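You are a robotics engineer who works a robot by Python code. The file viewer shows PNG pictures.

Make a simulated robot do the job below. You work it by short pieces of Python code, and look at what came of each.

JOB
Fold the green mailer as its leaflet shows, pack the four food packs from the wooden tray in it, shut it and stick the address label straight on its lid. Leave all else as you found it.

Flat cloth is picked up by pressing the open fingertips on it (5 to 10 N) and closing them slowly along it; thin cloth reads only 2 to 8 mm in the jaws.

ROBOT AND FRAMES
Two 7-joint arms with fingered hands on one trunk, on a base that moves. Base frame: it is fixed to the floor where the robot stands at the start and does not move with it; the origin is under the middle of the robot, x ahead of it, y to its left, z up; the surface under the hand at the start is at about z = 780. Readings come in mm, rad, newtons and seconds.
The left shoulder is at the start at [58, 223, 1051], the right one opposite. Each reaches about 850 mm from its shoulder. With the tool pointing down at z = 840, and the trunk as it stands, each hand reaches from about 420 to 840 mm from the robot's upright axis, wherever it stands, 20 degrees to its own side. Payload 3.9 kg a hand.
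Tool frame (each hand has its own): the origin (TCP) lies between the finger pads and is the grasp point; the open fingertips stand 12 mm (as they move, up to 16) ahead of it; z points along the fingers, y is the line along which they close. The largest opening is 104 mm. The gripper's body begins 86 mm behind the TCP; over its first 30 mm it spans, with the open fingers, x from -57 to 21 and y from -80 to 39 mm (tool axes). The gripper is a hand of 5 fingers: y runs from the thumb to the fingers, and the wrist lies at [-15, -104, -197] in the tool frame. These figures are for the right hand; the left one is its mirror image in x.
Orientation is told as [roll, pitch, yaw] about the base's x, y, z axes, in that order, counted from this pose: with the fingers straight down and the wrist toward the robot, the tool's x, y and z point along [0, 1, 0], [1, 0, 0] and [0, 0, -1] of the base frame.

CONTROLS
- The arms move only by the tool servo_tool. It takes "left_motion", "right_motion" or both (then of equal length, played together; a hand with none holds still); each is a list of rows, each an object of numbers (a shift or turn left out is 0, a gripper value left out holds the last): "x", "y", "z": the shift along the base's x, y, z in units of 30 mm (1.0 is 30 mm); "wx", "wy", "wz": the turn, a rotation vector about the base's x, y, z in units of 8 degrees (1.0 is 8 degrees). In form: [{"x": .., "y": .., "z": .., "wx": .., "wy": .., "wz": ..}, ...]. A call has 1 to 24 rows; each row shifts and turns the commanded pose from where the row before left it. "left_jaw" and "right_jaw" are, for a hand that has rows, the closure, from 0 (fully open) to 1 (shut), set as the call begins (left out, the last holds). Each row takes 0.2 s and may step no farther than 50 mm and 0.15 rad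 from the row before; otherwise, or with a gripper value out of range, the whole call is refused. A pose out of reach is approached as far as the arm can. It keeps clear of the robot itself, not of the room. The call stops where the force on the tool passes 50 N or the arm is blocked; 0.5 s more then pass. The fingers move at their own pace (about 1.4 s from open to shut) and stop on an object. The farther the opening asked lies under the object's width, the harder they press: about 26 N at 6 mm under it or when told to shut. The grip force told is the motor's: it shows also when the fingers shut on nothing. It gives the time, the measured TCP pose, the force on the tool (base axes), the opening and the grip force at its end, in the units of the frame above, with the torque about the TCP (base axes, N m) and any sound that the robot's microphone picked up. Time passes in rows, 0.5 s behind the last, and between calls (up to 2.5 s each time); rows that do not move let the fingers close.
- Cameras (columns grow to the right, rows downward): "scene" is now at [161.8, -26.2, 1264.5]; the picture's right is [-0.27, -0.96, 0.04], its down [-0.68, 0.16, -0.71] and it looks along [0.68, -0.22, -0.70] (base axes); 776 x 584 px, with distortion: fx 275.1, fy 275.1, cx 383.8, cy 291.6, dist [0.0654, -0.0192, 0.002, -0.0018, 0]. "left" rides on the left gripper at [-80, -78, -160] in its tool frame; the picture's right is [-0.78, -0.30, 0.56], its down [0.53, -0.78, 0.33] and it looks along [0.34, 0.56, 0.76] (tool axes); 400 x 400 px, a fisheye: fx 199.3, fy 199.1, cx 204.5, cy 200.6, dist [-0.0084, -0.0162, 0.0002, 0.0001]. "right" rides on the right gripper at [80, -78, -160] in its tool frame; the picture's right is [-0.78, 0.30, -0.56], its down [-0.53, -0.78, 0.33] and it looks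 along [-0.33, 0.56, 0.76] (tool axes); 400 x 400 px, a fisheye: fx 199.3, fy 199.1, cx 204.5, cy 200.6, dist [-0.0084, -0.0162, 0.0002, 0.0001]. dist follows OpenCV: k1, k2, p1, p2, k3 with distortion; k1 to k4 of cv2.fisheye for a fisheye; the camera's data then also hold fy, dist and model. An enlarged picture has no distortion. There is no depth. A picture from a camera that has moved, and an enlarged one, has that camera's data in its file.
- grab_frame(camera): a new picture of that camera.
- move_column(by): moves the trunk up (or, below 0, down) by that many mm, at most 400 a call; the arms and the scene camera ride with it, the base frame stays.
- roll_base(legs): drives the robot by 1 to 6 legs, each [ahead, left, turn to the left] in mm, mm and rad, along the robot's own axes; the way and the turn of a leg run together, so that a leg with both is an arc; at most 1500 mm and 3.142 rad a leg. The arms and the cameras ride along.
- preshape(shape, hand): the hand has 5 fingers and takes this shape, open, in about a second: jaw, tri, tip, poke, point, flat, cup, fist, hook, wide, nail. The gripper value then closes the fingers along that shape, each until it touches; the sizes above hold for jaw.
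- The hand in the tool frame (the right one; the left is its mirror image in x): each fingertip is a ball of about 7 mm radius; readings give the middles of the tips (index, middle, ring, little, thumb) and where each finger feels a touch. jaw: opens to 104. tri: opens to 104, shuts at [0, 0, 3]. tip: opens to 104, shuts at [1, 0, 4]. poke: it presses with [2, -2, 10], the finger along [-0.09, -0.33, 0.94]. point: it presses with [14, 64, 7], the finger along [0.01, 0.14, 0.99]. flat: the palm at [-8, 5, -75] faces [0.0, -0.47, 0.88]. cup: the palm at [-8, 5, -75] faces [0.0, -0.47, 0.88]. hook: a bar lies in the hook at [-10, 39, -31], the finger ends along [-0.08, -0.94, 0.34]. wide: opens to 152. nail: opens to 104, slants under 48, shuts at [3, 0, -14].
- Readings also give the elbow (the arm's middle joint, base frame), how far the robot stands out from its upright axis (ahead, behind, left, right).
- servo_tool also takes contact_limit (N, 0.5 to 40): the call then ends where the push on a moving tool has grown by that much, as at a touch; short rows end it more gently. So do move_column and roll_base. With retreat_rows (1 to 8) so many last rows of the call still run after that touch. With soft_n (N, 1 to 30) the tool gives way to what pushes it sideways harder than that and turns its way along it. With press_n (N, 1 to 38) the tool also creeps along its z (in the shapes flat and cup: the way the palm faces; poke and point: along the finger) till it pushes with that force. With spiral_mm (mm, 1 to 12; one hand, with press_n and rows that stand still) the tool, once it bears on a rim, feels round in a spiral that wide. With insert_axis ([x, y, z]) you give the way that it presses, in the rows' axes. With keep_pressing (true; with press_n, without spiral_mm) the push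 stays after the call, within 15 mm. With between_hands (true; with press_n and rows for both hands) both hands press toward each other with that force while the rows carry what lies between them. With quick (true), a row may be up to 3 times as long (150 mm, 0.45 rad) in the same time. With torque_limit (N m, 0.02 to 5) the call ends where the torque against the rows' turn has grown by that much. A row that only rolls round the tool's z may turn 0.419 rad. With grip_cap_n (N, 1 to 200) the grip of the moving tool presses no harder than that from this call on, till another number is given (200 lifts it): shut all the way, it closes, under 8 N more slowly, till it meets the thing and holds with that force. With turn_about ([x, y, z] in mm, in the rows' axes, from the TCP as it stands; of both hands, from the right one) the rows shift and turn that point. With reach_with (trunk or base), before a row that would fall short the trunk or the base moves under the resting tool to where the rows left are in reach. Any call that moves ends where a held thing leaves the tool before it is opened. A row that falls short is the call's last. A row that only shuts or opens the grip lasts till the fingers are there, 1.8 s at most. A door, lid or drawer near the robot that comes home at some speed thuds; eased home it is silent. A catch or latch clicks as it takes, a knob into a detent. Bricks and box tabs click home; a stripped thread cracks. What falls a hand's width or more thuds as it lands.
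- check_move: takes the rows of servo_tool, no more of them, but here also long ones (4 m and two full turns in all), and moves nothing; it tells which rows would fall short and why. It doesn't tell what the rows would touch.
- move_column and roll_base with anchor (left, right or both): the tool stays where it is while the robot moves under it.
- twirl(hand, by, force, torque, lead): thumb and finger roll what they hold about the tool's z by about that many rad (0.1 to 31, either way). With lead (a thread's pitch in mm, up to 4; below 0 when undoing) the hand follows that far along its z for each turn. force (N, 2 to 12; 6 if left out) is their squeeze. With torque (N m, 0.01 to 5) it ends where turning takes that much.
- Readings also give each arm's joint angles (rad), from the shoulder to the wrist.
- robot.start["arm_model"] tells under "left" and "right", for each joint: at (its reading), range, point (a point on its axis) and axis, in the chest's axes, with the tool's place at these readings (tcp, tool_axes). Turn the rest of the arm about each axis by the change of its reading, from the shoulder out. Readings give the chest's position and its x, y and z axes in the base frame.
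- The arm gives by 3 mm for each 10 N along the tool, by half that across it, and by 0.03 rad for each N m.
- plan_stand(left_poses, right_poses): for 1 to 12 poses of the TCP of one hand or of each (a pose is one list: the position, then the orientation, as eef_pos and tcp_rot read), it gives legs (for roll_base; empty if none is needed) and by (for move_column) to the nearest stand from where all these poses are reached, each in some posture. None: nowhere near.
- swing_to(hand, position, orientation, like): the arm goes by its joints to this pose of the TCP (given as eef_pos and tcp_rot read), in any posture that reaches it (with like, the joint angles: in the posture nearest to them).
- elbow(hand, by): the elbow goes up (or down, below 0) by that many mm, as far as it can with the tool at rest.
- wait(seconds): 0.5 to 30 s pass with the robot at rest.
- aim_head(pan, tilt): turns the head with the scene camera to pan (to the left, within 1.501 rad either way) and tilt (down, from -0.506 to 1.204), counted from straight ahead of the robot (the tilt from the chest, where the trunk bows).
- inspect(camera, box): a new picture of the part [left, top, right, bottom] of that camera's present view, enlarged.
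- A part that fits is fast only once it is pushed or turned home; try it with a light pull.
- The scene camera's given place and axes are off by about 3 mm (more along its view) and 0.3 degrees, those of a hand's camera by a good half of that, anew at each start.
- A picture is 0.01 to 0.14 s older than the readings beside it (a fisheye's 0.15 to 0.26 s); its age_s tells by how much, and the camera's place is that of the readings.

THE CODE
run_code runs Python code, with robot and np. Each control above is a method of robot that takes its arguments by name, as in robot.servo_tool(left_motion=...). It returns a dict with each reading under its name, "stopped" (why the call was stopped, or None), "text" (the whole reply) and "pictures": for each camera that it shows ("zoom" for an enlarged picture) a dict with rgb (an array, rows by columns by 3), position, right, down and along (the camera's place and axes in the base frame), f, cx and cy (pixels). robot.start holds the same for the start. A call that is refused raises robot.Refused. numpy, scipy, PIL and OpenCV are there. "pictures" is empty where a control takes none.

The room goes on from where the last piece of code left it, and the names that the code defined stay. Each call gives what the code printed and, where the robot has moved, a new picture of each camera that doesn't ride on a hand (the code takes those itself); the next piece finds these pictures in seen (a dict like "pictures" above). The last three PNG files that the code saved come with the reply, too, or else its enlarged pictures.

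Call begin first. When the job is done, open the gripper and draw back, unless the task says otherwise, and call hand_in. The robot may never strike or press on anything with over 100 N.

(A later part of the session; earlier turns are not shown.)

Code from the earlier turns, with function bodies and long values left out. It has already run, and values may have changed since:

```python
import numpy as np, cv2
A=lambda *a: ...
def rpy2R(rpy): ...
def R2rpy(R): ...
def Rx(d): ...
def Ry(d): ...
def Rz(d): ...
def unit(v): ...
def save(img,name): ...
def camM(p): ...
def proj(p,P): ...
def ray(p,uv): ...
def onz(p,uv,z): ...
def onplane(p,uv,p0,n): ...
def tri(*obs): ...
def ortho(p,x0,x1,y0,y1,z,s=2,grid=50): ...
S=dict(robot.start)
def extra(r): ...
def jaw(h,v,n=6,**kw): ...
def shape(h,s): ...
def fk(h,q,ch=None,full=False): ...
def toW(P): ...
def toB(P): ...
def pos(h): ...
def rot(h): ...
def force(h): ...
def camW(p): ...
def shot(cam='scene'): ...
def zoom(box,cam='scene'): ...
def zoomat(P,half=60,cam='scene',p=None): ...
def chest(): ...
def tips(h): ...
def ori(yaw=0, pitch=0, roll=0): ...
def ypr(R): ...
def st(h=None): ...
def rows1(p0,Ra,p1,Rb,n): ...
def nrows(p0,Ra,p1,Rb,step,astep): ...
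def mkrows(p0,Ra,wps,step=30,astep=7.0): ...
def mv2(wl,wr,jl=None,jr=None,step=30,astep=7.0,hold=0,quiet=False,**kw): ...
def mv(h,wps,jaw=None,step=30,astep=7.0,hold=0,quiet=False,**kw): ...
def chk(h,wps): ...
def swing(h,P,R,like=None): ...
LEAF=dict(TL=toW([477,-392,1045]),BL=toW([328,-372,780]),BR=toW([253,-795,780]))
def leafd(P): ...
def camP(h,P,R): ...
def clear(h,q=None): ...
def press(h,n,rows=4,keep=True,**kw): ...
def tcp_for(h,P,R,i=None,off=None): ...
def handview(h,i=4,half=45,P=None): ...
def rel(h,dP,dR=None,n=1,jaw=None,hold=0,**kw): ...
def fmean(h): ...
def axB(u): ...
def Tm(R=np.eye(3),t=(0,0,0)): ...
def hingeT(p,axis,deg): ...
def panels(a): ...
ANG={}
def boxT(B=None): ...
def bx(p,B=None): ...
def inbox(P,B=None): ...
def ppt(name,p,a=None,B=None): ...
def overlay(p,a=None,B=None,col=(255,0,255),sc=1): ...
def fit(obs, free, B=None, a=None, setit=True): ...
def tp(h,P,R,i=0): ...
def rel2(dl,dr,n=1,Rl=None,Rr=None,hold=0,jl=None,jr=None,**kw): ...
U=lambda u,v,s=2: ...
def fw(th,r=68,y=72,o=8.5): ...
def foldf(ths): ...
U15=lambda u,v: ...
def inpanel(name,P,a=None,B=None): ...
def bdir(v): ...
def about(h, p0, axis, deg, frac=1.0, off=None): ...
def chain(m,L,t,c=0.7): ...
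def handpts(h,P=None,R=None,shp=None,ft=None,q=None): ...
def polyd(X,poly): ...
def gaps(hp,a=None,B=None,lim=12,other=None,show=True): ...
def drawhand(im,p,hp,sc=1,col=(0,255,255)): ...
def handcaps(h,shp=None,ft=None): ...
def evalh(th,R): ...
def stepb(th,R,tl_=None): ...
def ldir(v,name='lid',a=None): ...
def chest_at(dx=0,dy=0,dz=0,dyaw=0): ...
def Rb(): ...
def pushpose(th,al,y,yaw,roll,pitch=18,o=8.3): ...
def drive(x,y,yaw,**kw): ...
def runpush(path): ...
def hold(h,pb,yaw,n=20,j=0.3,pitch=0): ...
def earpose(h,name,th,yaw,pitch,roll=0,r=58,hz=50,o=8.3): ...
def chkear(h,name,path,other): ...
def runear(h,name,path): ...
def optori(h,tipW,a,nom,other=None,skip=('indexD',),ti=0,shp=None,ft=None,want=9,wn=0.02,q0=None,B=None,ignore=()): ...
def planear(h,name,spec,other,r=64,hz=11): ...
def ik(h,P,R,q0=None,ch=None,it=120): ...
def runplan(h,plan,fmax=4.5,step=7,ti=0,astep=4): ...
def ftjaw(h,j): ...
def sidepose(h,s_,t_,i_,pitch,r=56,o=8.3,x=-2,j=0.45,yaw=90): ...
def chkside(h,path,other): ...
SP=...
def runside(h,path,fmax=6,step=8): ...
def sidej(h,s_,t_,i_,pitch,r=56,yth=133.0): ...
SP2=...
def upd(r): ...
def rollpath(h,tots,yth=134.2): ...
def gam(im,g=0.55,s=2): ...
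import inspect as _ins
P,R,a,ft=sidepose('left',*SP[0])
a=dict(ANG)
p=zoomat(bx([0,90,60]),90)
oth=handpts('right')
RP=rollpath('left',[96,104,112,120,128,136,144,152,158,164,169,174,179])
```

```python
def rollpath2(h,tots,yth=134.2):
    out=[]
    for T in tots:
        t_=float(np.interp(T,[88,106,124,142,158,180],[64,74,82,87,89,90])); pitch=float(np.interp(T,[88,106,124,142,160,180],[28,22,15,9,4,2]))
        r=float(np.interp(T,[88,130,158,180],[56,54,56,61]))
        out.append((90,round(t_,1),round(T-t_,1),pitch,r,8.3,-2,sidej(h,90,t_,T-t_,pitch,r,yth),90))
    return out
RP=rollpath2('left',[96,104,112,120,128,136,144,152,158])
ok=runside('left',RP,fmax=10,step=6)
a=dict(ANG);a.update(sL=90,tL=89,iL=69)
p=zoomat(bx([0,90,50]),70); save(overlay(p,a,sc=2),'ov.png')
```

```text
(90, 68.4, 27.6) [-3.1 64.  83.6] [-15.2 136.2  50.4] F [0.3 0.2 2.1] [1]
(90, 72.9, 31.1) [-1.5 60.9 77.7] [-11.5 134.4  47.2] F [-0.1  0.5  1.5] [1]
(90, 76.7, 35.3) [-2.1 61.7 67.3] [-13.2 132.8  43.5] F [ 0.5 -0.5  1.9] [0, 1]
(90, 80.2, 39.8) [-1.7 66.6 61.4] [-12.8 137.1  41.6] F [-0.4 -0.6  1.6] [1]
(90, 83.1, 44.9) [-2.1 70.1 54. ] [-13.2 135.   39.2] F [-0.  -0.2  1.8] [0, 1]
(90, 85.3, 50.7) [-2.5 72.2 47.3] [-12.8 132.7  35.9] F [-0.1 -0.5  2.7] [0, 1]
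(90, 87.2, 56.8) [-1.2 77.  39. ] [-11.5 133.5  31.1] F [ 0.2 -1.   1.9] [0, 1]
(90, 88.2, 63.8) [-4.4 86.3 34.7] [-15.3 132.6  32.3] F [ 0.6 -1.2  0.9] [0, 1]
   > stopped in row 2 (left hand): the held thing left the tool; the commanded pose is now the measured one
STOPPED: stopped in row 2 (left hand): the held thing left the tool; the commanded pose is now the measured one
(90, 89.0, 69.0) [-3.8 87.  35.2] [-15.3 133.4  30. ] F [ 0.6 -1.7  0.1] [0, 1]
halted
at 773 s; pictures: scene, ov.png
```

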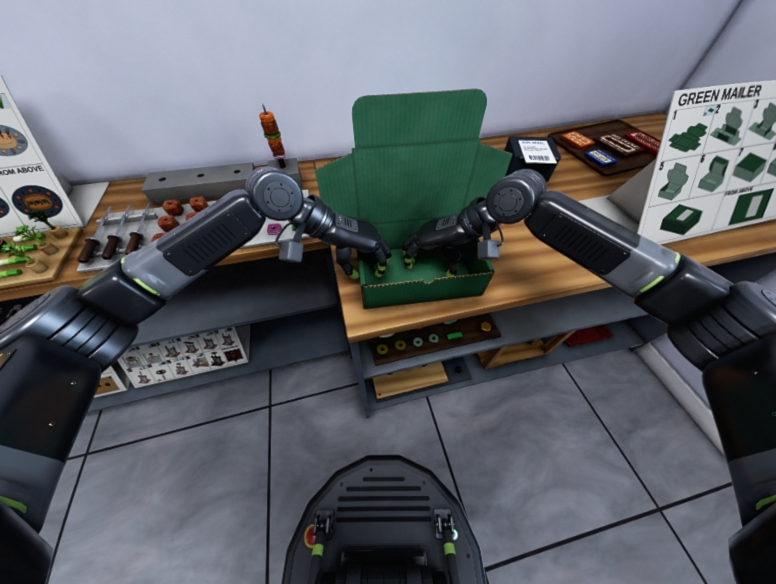

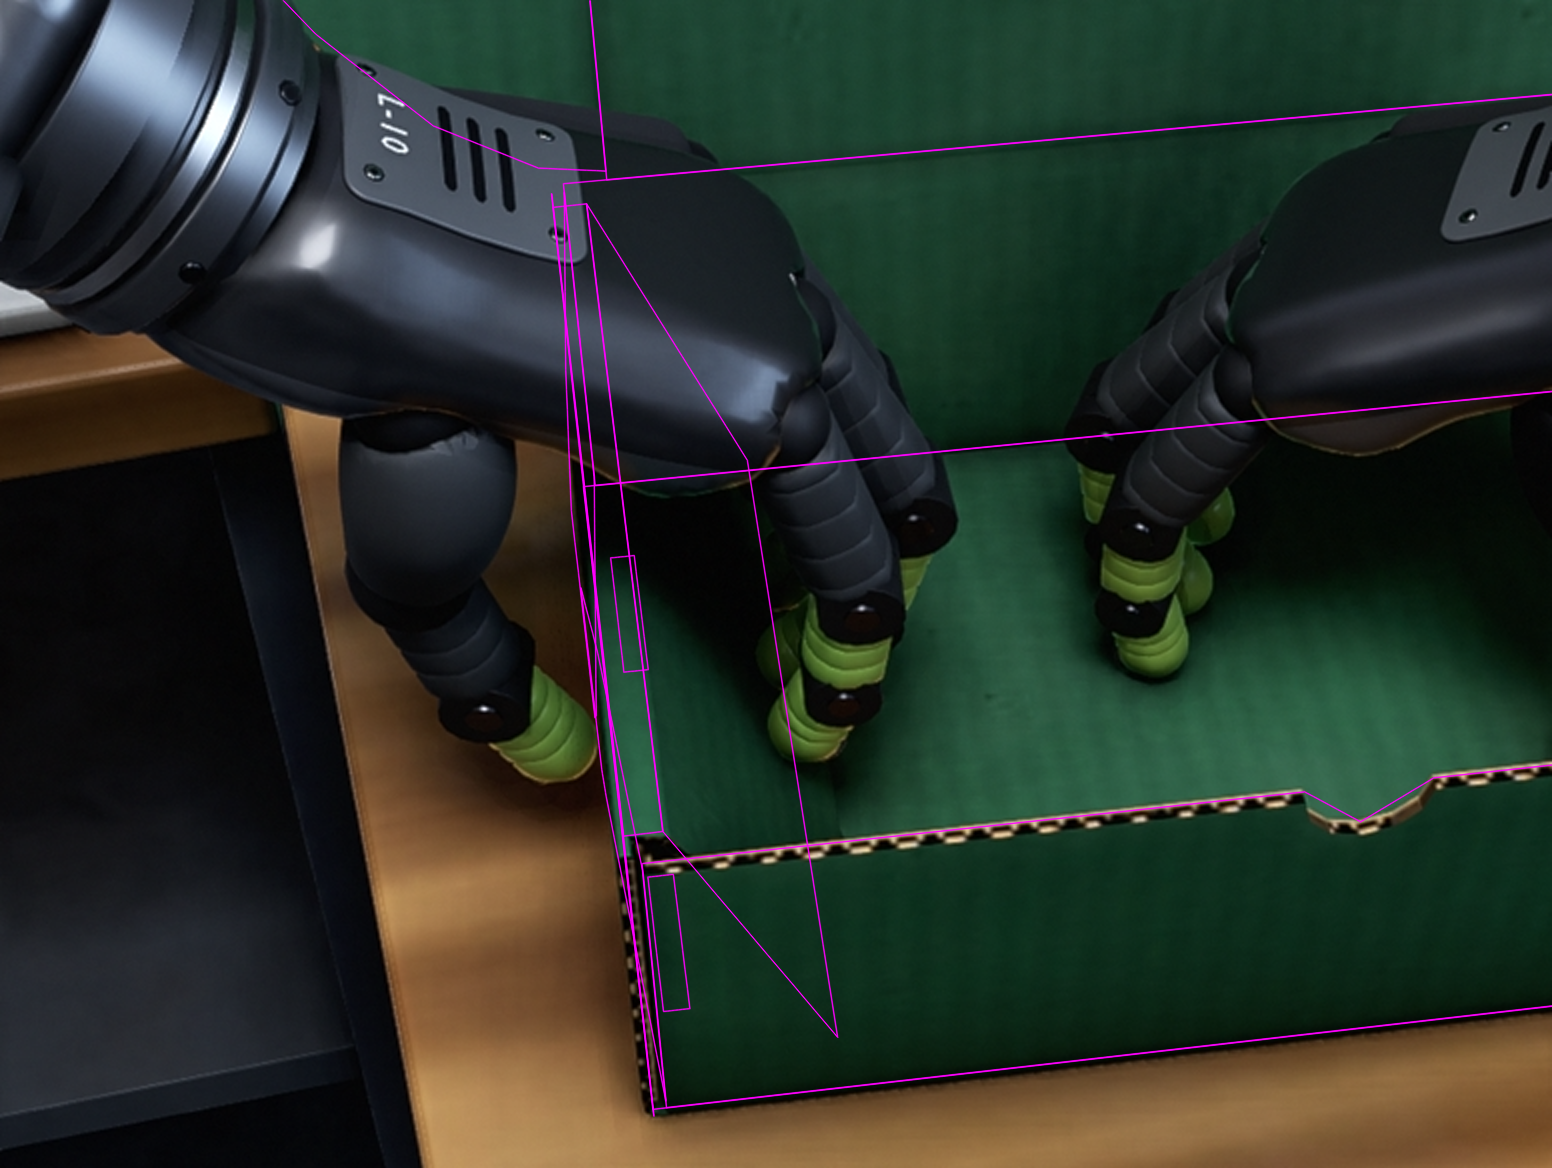

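```python
RP=rollpath2('left',[158,164,169,174,179])
for p_ in RP:
    ok=runside('left',[p_],fmax=12,step=5)
    print('   w',S['left_width'] if 'left_width' in S else '')
    if not ok and np.linalg.norm(force('left'))>10: break
st('left')
a=dict(ANG);a.update(sL=90,tL=89,iL=90)
p=zoomat(bx([0,100,50]),60); save(gam(cv2.resize(p['rgb'],None,fx=2,fy=2,interpolation=cv2.INTER_CUBIC),0.7),'ov.png')
```

```text
(90, 89.0, 69.0) [-1.  89.3 32.4] [-12.4 135.2  27.8] F [-0.8 -1.7  1.5] [0, 1]
   w 30.5
(90, 89.3, 74.7) [-1.8 92.8 27.8] [-12.3 129.8  27. ] F [-0.  -0.5  2.8] [0, 1, 2, 4]
   w 25.2
(90, 89.5, 79.5) [-1.9 92.2 29.3] [-12.3 128.2  27.6] F [-0.4 -2.5  7.5] [0, 1, 2, 3, 4]
   w 23.8
(90, 89.7, 84.3) [-0.8 94.5 28.3] [-13.4 129.   28.3] F [ 1.9 -9.6 15.2] [0, 1, 2, 3, 4]
halted
   w 22.0
left pos [455.5 243.1 811.3] ypr [-96.6   3.4   0.1] F [ 0.1 -9.6 16.2] w 22.0 ff 25.0 jaw q [ 1.29  0.55 -1.09  1.58  1.56 -1.2  -0.57] elb [347. 620. 942.]
at 777 s; pictures: scene
```

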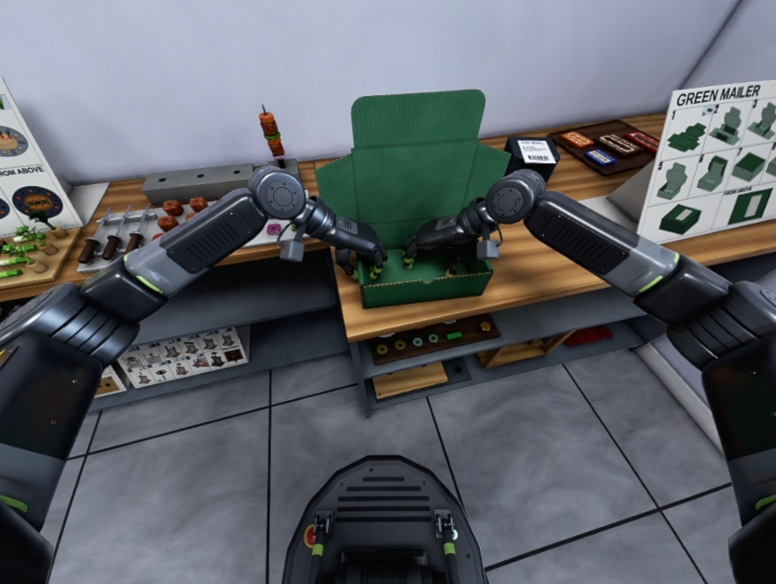

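```python
rel('left',A(0,0,4),n=2,hold=2); st('left'); print(inbox(tips('left')[1]).round(1),inbox(tips('left')[4]).round(1))
p=zoomat(bx([0,100,40]),50); 
im=cv2.resize(p['rgb'],None,fx=2,fy=2,interpolation=cv2.INTER_CUBIC)
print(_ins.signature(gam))
save((255*(im/255.)**0.65).astype(np.uint8),'a.png')
```

```text
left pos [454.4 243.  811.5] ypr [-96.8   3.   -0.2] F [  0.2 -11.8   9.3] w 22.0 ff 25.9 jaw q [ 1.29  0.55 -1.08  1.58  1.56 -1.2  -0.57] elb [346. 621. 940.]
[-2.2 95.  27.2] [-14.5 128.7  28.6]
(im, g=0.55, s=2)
at 778 s; pictures: scene, a.png
```

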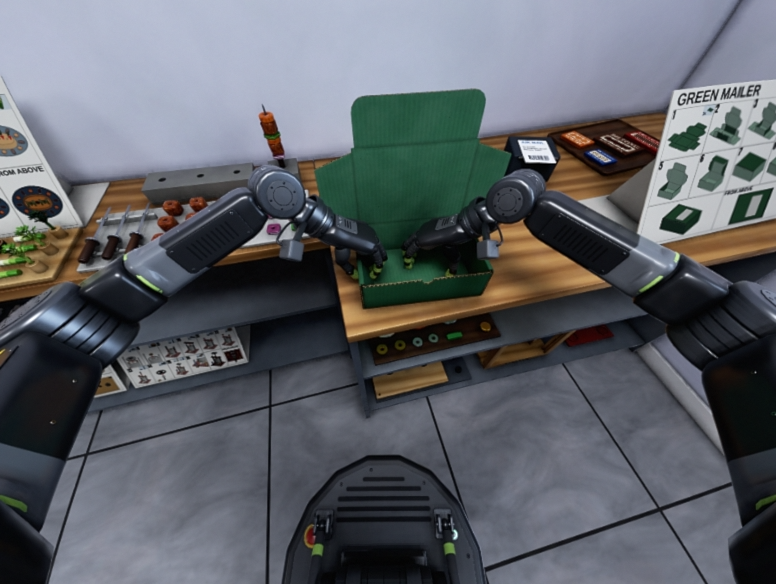

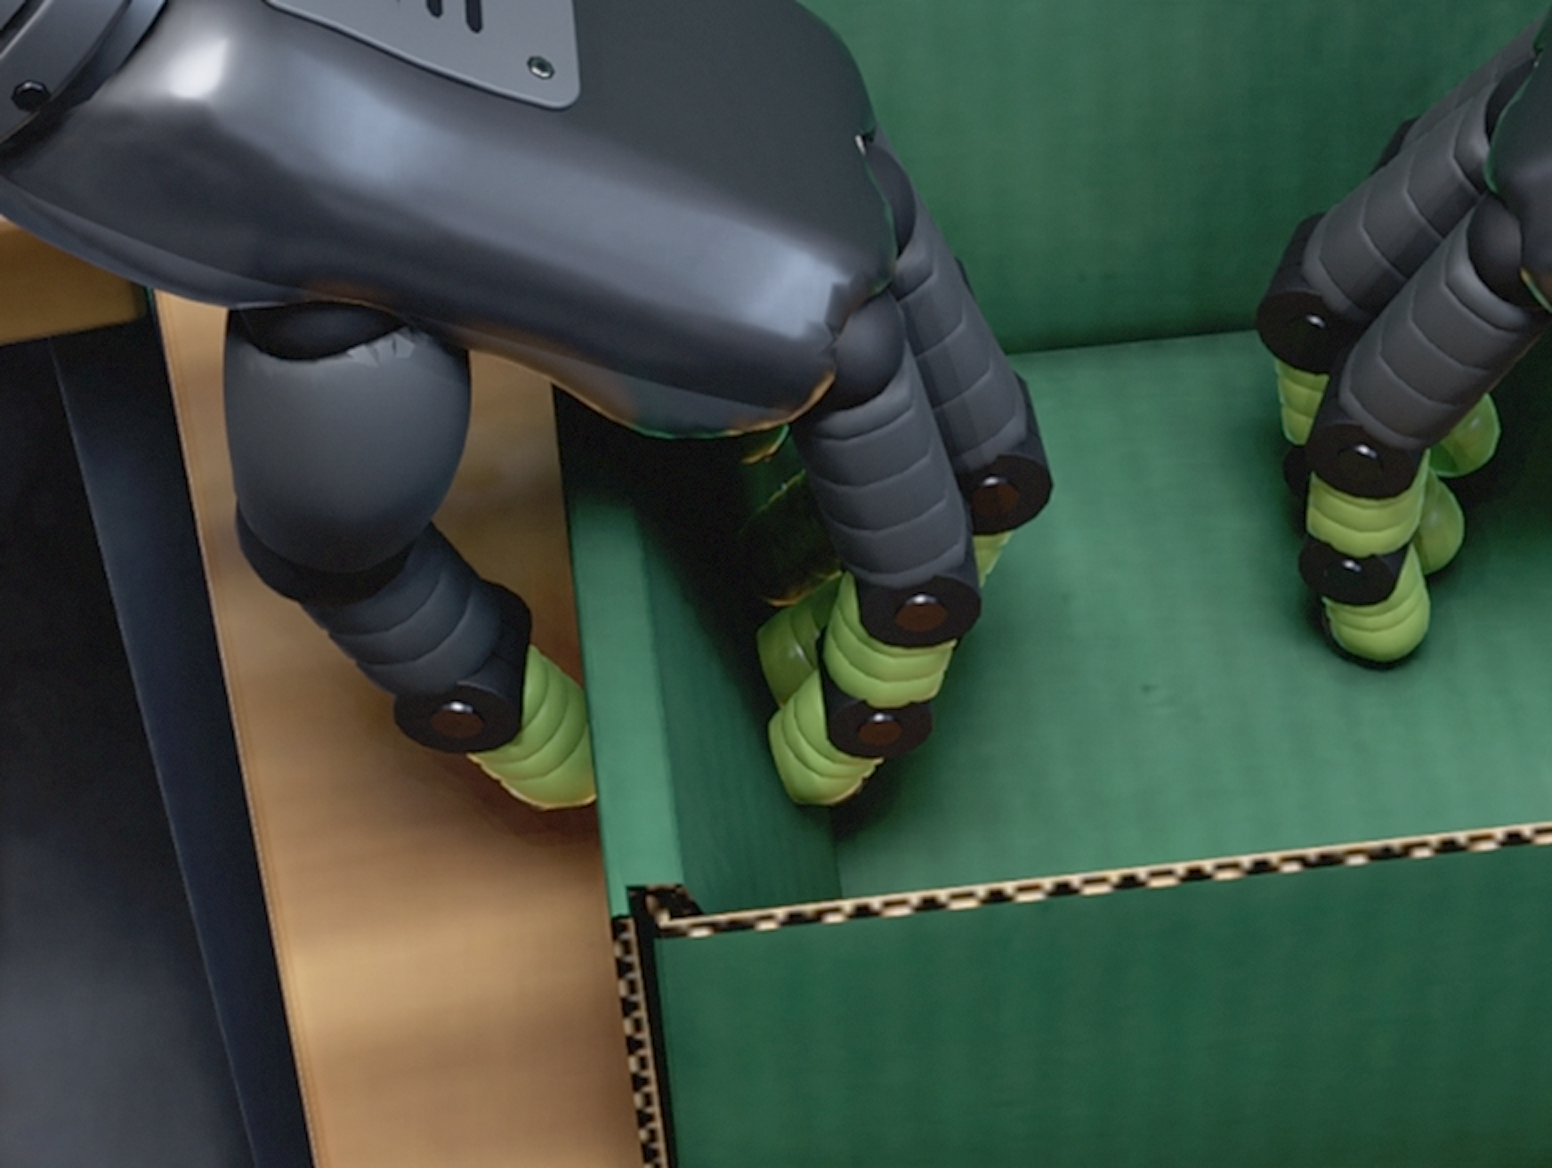

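```python
for k in range(3):
    rel('left',A(0,0,2),n=1,hold=2); print(inbox(tips('left')[1]).round(1),inbox(tips('left')[4]).round(1),(Rb().T@fmean('left')).round(1),S['left_width'])
    if S['left_width']<14: break
p=zoomat(bx([0,100,40]),50); save(gam(p['rgb'],0.65),'a.png')
```

```text
[-3.9 97.4 27.8] [-15.2 130.1  27.9] [ 2.1 -9.5  6.1] 20.2
[-3.9 97.3 28.1] [-15.2 130.   28.5] [ 1.1 -8.3  3.3] 20.1
[-3.1 97.  28.4] [-14.7 130.5  28.5] [ 2.3 -9.   1.3] 19.9
at 781 s; pictures: scene, a.png
```

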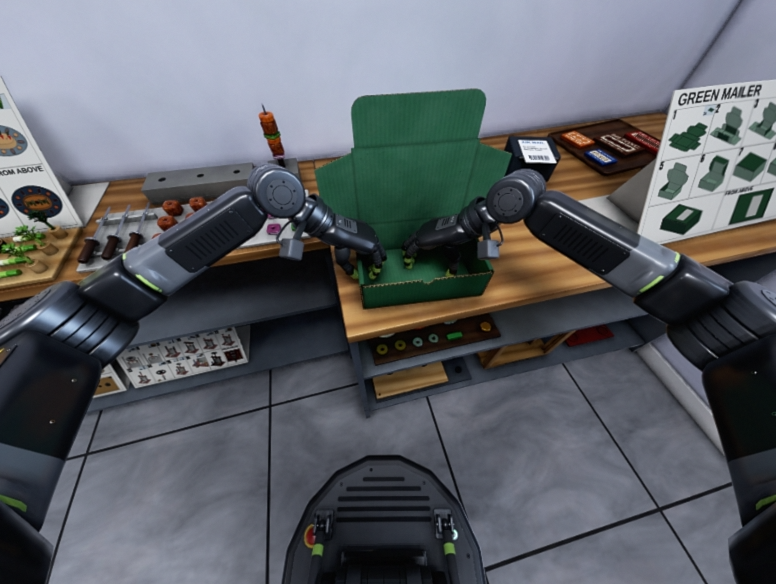

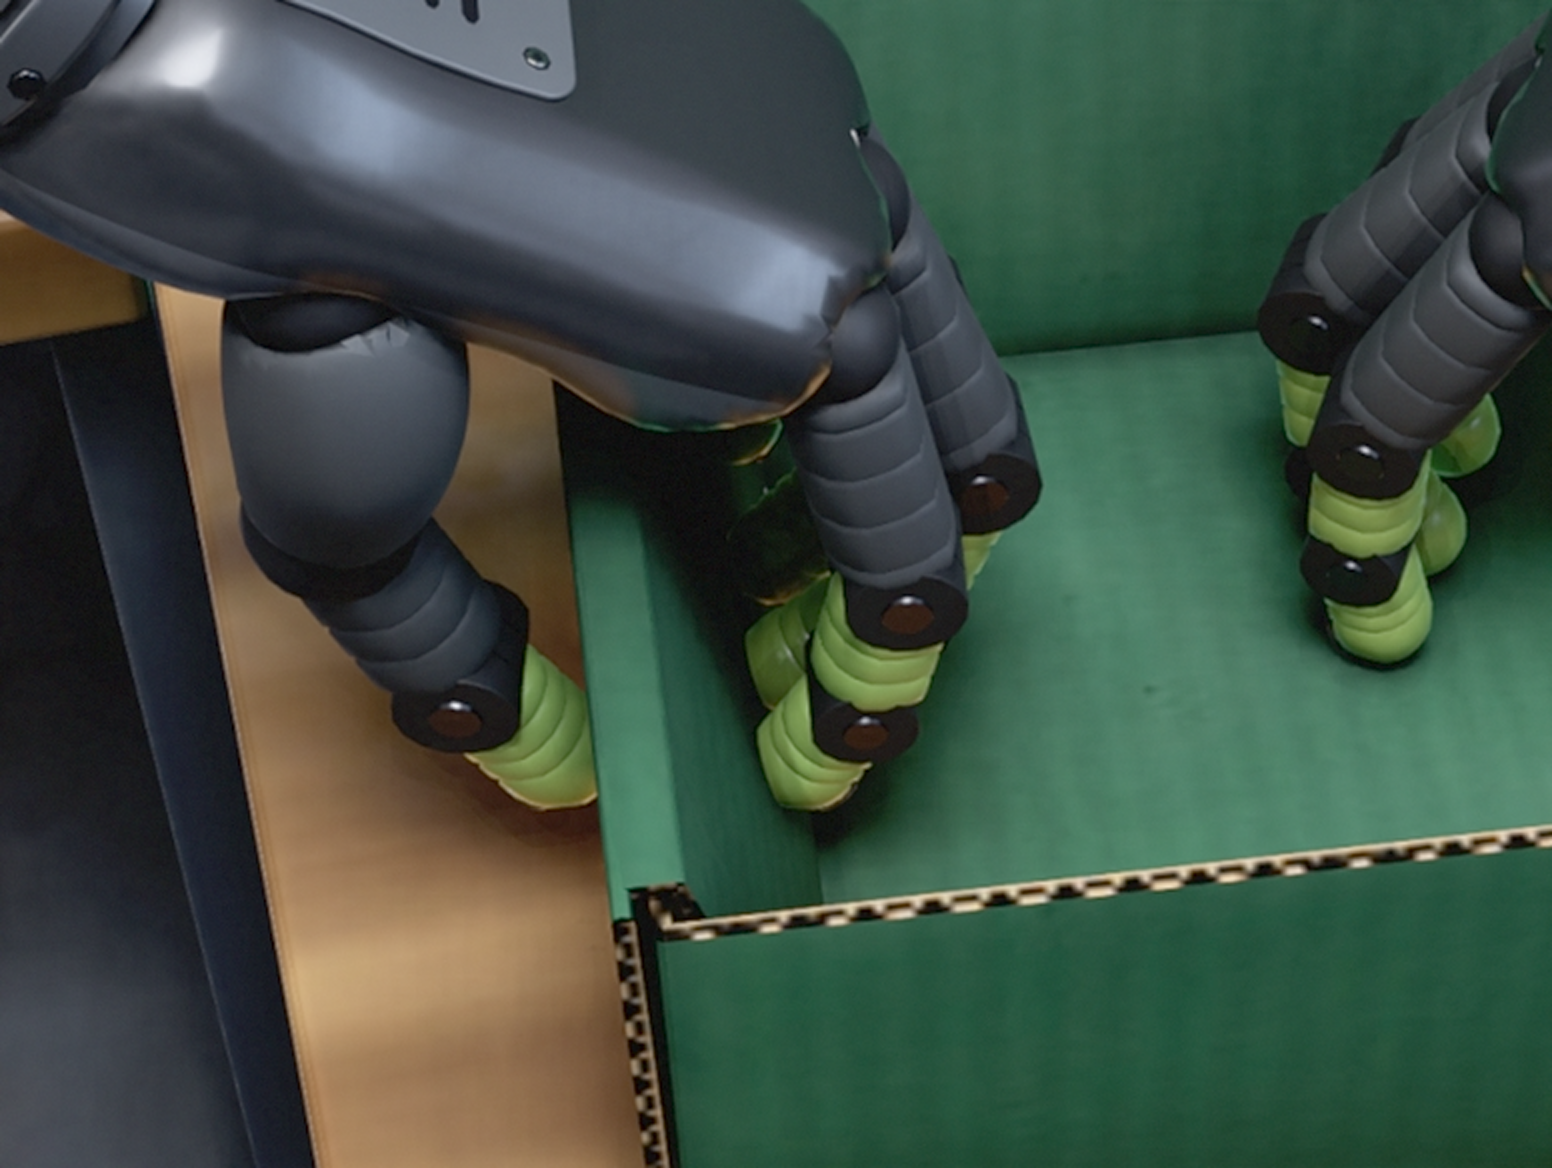

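```python
for k in range(4):
    R0=rot('left'); ax=R0@A(1,0,0)
    # positive pitch: fingers go up
    dR=(Rb()@ori(-90,2))@(Rb()@ori(-90,0)).T
    rel('left',Rb()@A(0,-0.5,0.5),dR,n=1,jaw=1,hold=2); print(inbox(tips('left')[1]).round(1),inbox(tips('left')[4]).round(1),(Rb().T@fmean('left')).round(1),S['left_width'],ypr(rot('left')).round(1) if False else '')
    if S['left_width']<12: break
st('left')
p=zoomat(bx([0,100,40]),50); save(gam(p['rgb'],0.65),'a.png')
```

```text
[-32.5 110.7  28.6] [ -4.6 119.   28.7] [ 2.5 -7.1  0.1] 16.8 
[-20.5 137.6  27. ] [-14.5 111.8  29.9] [ 1.4 -3.7 -1. ] 13.7 
[  0.6 129.1  24.7] [-20.3 125.   27.7] [-0.8  1.4 -2.7] 9.1 
left pos [456.1 250.4 810.3] ypr [-96.3   8.   -0.3] F [-2.3  2.4 -2.2] w 9.1 ff 26.0 jaw q [ 1.24  0.59 -1.04  1.6   1.6  -1.15 -0.62] elb [335. 632. 929.]
at 784 s; pictures: scene, a.png
```

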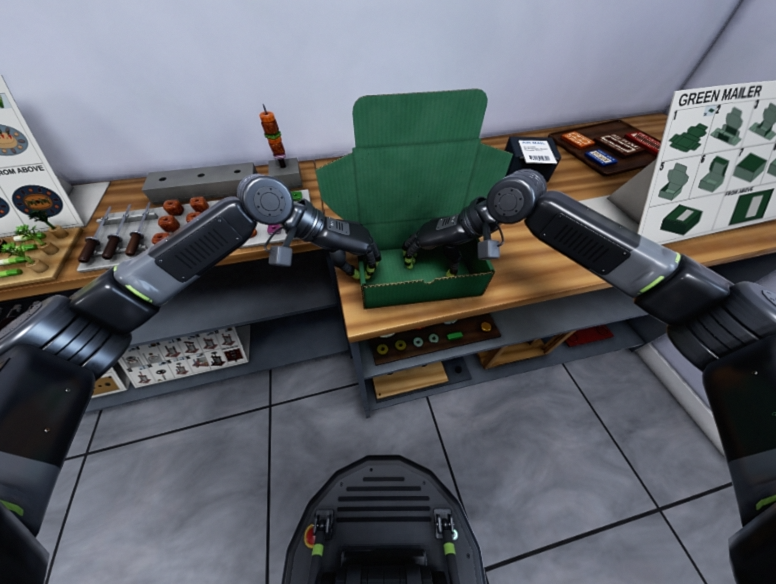

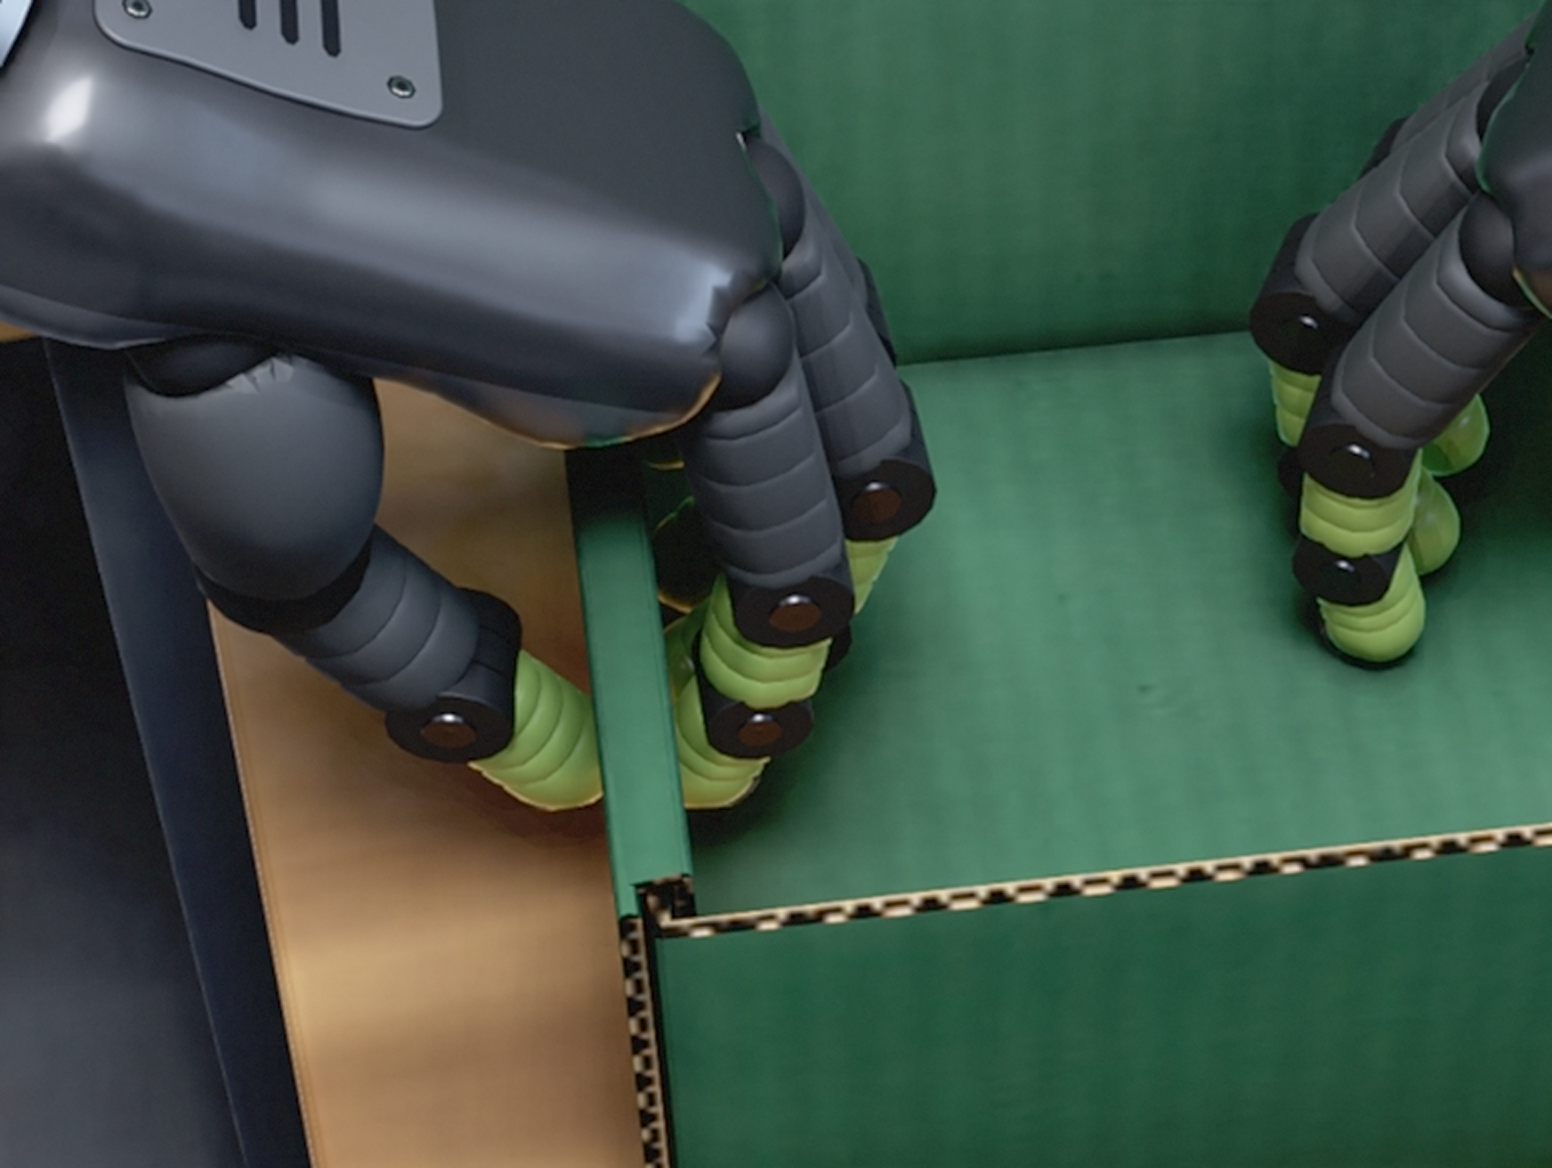

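```python
import types
def usesname(nm):
    out=[]
    for k,f in list(globals().items()):
        if isinstance(f,types.FunctionType):
            def walk(c):
                return nm in c.co_names or any(walk(x) for x in c.co_consts if isinstance(x,types.CodeType))
            if walk(f.__code__) and f.__globals__ is globals(): out.append(k)
    return out
for nm in ['R0','ax','dR','P1','R1','Rh','oth','RP','im','wp','q','a','p','P','R','ft','k','f','ok','obs','pts','e1','e2']: print(nm,usesname(nm))
R0=np.array([[0,1,0],[1,0,0],[0,0,-1.]])
st('left'); print(inbox(tips('left')).round(1) if False else [inbox(t).round(1) for t in tips('left')])
```

```text
R0 ['rpy2R', 'R2rpy', 'ori', 'ypr']
ax []
dR []
P1 []
R1 []
Rh []
oth []
RP []
im []
wp []
q []
a []
p []
P []
R []
ft []
k []
f []
ok []
obs []
pts []
e1 []
e2 []
left pos [456.1 250.4 810.3] ypr [-96.3   8.   -0.3] F [-2.3  2.4 -2.2] w 9.1 ff 26.0 jaw q [ 1.24  0.59 -1.04  1.6   1.6  -1.15 -0.62] elb [335. 632. 929.]
[array([-17. , 111.5,  26.7]), array([ -2.6, 110.9,  27.4]), array([ 13.3, 108.5,  31.5]), array([ 29.6, 110.2,  42.5]), array([-13.5, 129.3,  26.6])]
at 784 s; pictures: none, as the robot has not moved
```

```python
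for k in range(5):
    dR=(Rb()@ori(-90,-2))@(Rb()@ori(-90,0)).T
    r=rel('left',Rb()@A(0,0,-1.0),dR,n=1,jaw=1,hold=2); print(inbox(tips('left')[1]).round(1),inbox(tips('left')[4]).round(1),(Rb().T@fmean('left')).round(1),S['left_width'])
    if 'click' in r['text']: break
print(r['text'])
p=zoomat(bx([0,100,40]),50); save(gam(p['rgb'],0.65),'a.png')
```

```text
[ -2.6 110.7  26.9] [-13.5 129.2  26.8] [-1.   3.6 -0. ] 9.1
   SOUND> heard: click, click
   > heard: click, click
[ -2.6 110.6  26.4] [-13.5 129.1  27. ] [-1.5  3.5  0.5] 9.1
time_s: 785.5
left_eef_pos: [506.4, 232.5, 810.2]
left_tcp_rot: [-0.01, -0.072, -1.871]
left_wrist_force: [-0.2, 3.3, 0.5]
left_mean force: [-0.38, 3.78, 0.54]
left_ft_torque: [-0.06, 0.0, -0.05]
left_width: 9.1
left_finger_force: 25.9
left_shape: jaw
left_fingertips: [[-2.8, 11.0, 3.9], [11.1, 11.4, 3.0], [27.1, 13.3, -1.7], [41.8, 14.1, -12.7], [0.2, -7.0, 1.2]]
left_touch: [[-3.0, 7.9, 3.4], [10.5, 6.7, 3.2], [26.7, 6.9, -0.7], -, [-0.5, -3.7, 1.0]]
left_joint angles: [1.274, 0.562, -1.066, 1.59, 1.567, -1.197, -0.576]
left_elbow: [465.8, 622.4, 934.3]
right_eef_pos: [471.7, 85.8, 793.7]
right_tcp_rot: [-0.011, -0.01, 0.777]
right_wrist_force: [-1.9, 0.7, 23.8]
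right_mean force: [-0.78, 0.8, 23.9]
right_still pressing with: 24
right_ft_torque: [-0.15, 0.15, 0.02]
right_width: 70.3
right_finger_force: 0.4
right_shape: jaw
right_fingertips: [[5.9, 42.5, 3.3], [-9.6, 43.3, 2.8], [-28.4, 42.6, 0.8], [-43.2, 46.1, -14.3], [1.3, -46.2, 2.3]]
right_touch: [[9.6, 46.3, 11.1], [-6.9, 42.7, 11.3], -, -, [4.8, -50.8, 9.9]]
right_joint angles: [1.328, 0.672, -1.175, 1.576, 1.513, -1.094, -0.445]
right_elbow: [118.3, -92.7, 957.6]
left joints allow a turn about the tool's z of: [2.443, -3.316]
trunk travel left (down, up): [-179.0, 212.0]
robot x, y, heading: [18.9, 409.4, -0.437]
stands out: [615.0, 423.0, 462.0, 489.0]
chest position: [31.7, 402.1, 1060.2]
chest axes: [[0.8944, -0.4176, -0.1601], [0.4229, 0.9062, -0.0007], [0.1454, -0.067, 0.9871]]
head pan, tilt: [0.0, 0.782]
heard: click, click
at 786 s; pictures: scene, a.png
```

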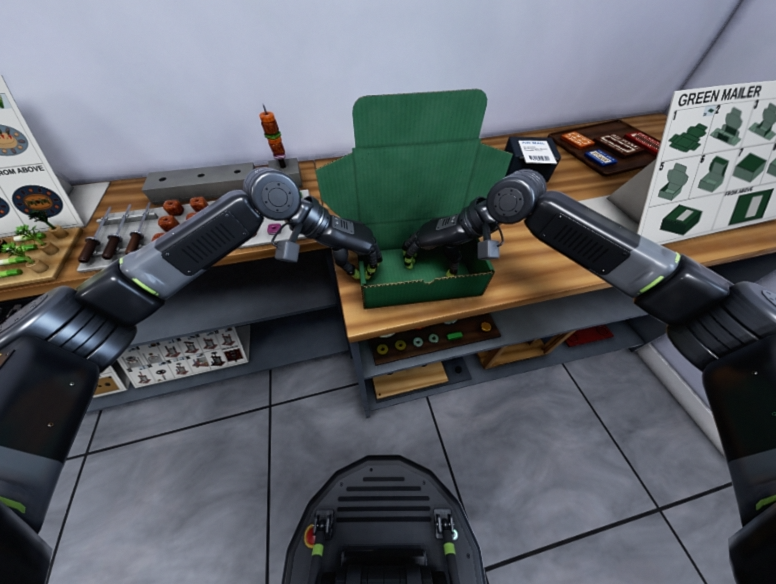

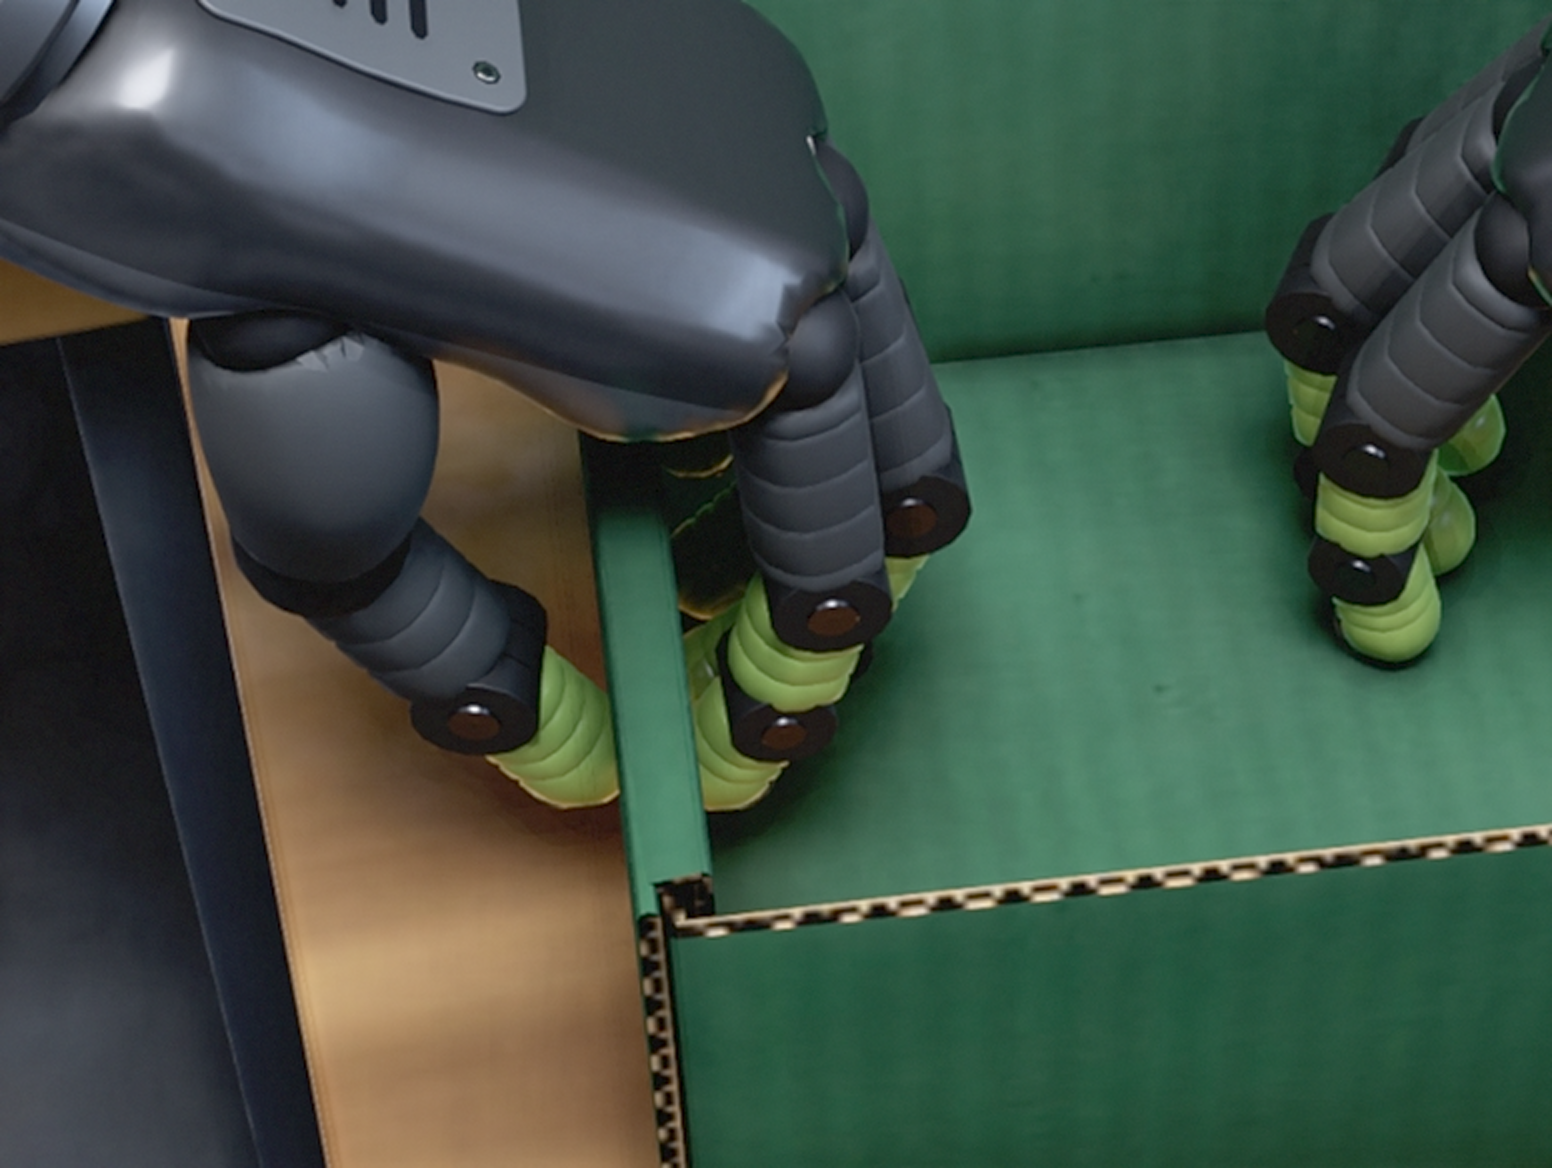

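```python
r=rel('left',Rb()@A(0,-0.5,-2.0),(Rb()@ori(-90,-3))@(Rb()@ori(-90,0)).T,n=2,jaw=1,hold=2); print((Rb().T@fmean('left')).round(1))
rel('left',A(0,0,1),n=1)
jaw('left',0.6,n=5)
rel('left',A(0,0,110),n=6,hold=1); st('left')
rel('right',A(0,0,3),n=2); 
mv('right',[(pos('right')+A(0,0,130),None)],step=25)
mv('right',[(pos('right')+A(-60,-60,40),None)],step=30)
mv('left',[(pos('left')+A(-60,100,40),None)],step=30)
z=zoomat(bx([0,0,60]),125); save(gam(z['rgb'],0.75),'a.png')
```

```text
[-2.   3.9  4.1]
   SOUND> heard: click, click
   > heard: click, click
left pos [456.3 248.9 919.9] ypr [-96.1   0.9  -0.4] F [0.6 0.3 0.1] w 41.2 ff 0.0 jaw q [ 1.48  0.51 -1.01  1.57  1.63 -1.4  -0.44] elb [364. 606. 993.]
right pos [447.2  97.9 912.8] ypr [55.6  0.1 -0.1] F [-0.3  0.4  0.5] w 71.4 ff 0.0 jaw q [ 1.53  0.66 -1.1   1.6   1.62 -1.3  -0.34] elb [ 154. -147. 1011.]
right pos [385.8  35.4 950.9] ypr [55.5  0.2 -0.2] F [ 0.5 -0.3  0.6] w 71.3 ff 0.1 jaw q [ 1.54  0.88 -1.    1.75  1.75 -1.4  -0.37] elb [  92. -185. 1023.]
left pos [397.7 347.8 959.4] ypr [-96.    1.   -0.3] F [ 0.6 -1.1  0.6] w 41.2 ff 0.0 jaw q [ 1.45  0.81 -0.86  1.92  1.79 -1.48 -0.34] elb [ 331.  698. 1002.]
at 797 s; pictures: scene, a.png
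```

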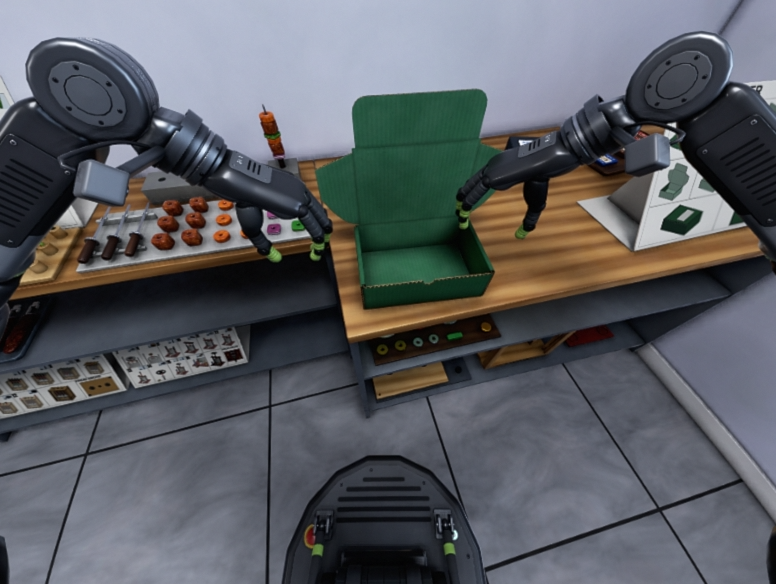

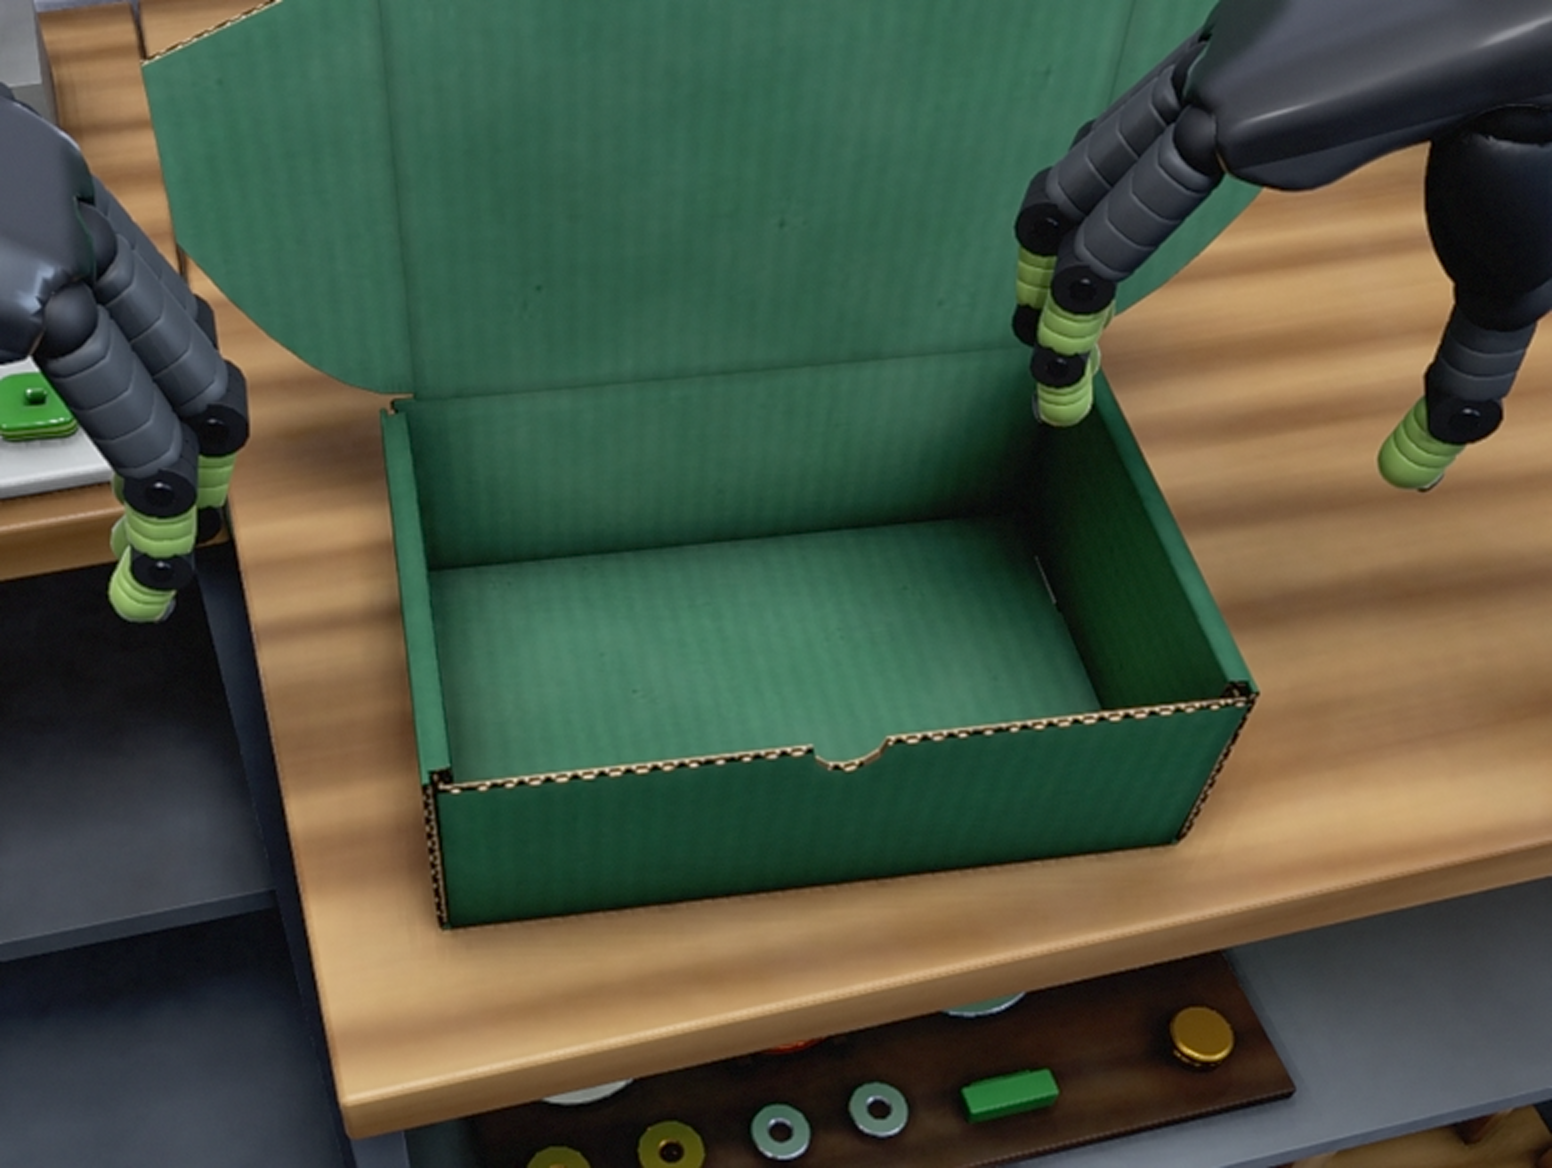

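```python
ANG.update(sL=90,tL=88,iL=92,efL=90,ebL=90)
```

```text
(h, P, R, q0=None, ch=None, it=120)
at 797 s; pictures: none, as the robot has not moved
```

```python
mv2([(A(300,430,1000),Rz(-14)@ori(-50,5))],[(A(290,60,1000),Rz(-14)@ori(50,5))],0.3,0.3)
st('left');st('right')
r=upd(robot.move_column(by=190)); print(r['stopped'],S['trunk travel left (down, up)'],S['stands out'],toW(S['chest position']))
drive(-56,-40,-14.1)
upd(robot.aim_head(pan=-0.45,tilt=0.6))
print(S['stands out']); st('left');st('right'); print(LEAF, clear('right'))
```

```text
left pos [297.8 430.9 999.9] ypr [-64.1   5.2  -0.2] F [-0.1 -0.3  0. ] w 73.6 ff 0.0 jaw q [ 1.48  1.31 -0.66  2.47  1.83 -1.33  0.35] elb [ 221.  812. 1045.]
right pos [290.1  60.9 999. ] ypr [36.1  4.6 -0.1] F [0.8 0.2 1.2] w 71.3 ff 0.1 jaw q [ 1.61  1.14 -0.91  2.22  1.7  -1.32  0.24] elb [  15. -220. 1049.]
left pos [297.8 430.9 999.9] ypr [-64.1   5.2  -0.2] F [-0.1 -0.3  0. ] w 73.6 ff 0.0 jaw q [ 1.48  1.31 -0.66  2.47  1.83 -1.33  0.35] elb [ 221.  812. 1045.]
right pos [290.1  60.9 999. ] ypr [36.1  4.6 -0.1] F [0.8 0.2 1.2] w 71.3 ff 0.1 jaw q [ 1.61  1.14 -0.91  2.22  1.7  -1.32  0.24] elb [  15. -220. 1049.]
None [-369.0, 22.0] [475.0, 321.0, 595.0, 566.0] [ -86.64  338.32 1253.2 ]
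base None [-59.3 -42.2   0. ] -14.1
[475.0, 321.0, 595.0, 566.0]
left pos [ 298.5   58.8 1190.7] ypr [-64.    5.2  -0.2] F [ 0.3  0.1 -0.2] w 73.6 ff 0.1 jaw q [ 1.17  1.15 -0.56  2.35  1.7  -1.43  0.3 ] elb [ 215.  422. 1214.]
right pos [ 292.4 -310.2 1191.4] ypr [36.1  4.7  0.1] F [ 0.5 -0.1  0.1] w 71.3 ff 0.0 jaw q [ 1.24  0.97 -0.7   2.08  1.58 -1.46  0.16] elb [  19. -561. 1202.]
{'TL': array([ 545.28, -368.84, 1045.  ]), 'BL': array([ 395.19, -377.38,  780.  ]), 'BR': array([ 401.53, -806.93,  780.  ]), 'TR': array([ 551.62, -798.39, 1045.  ])} {'upper': (480, 365), 'fore': (422, 367), 'wrist': (343, 477), 'cam': (454, 533)}
at 806 s; pictures: scene
```

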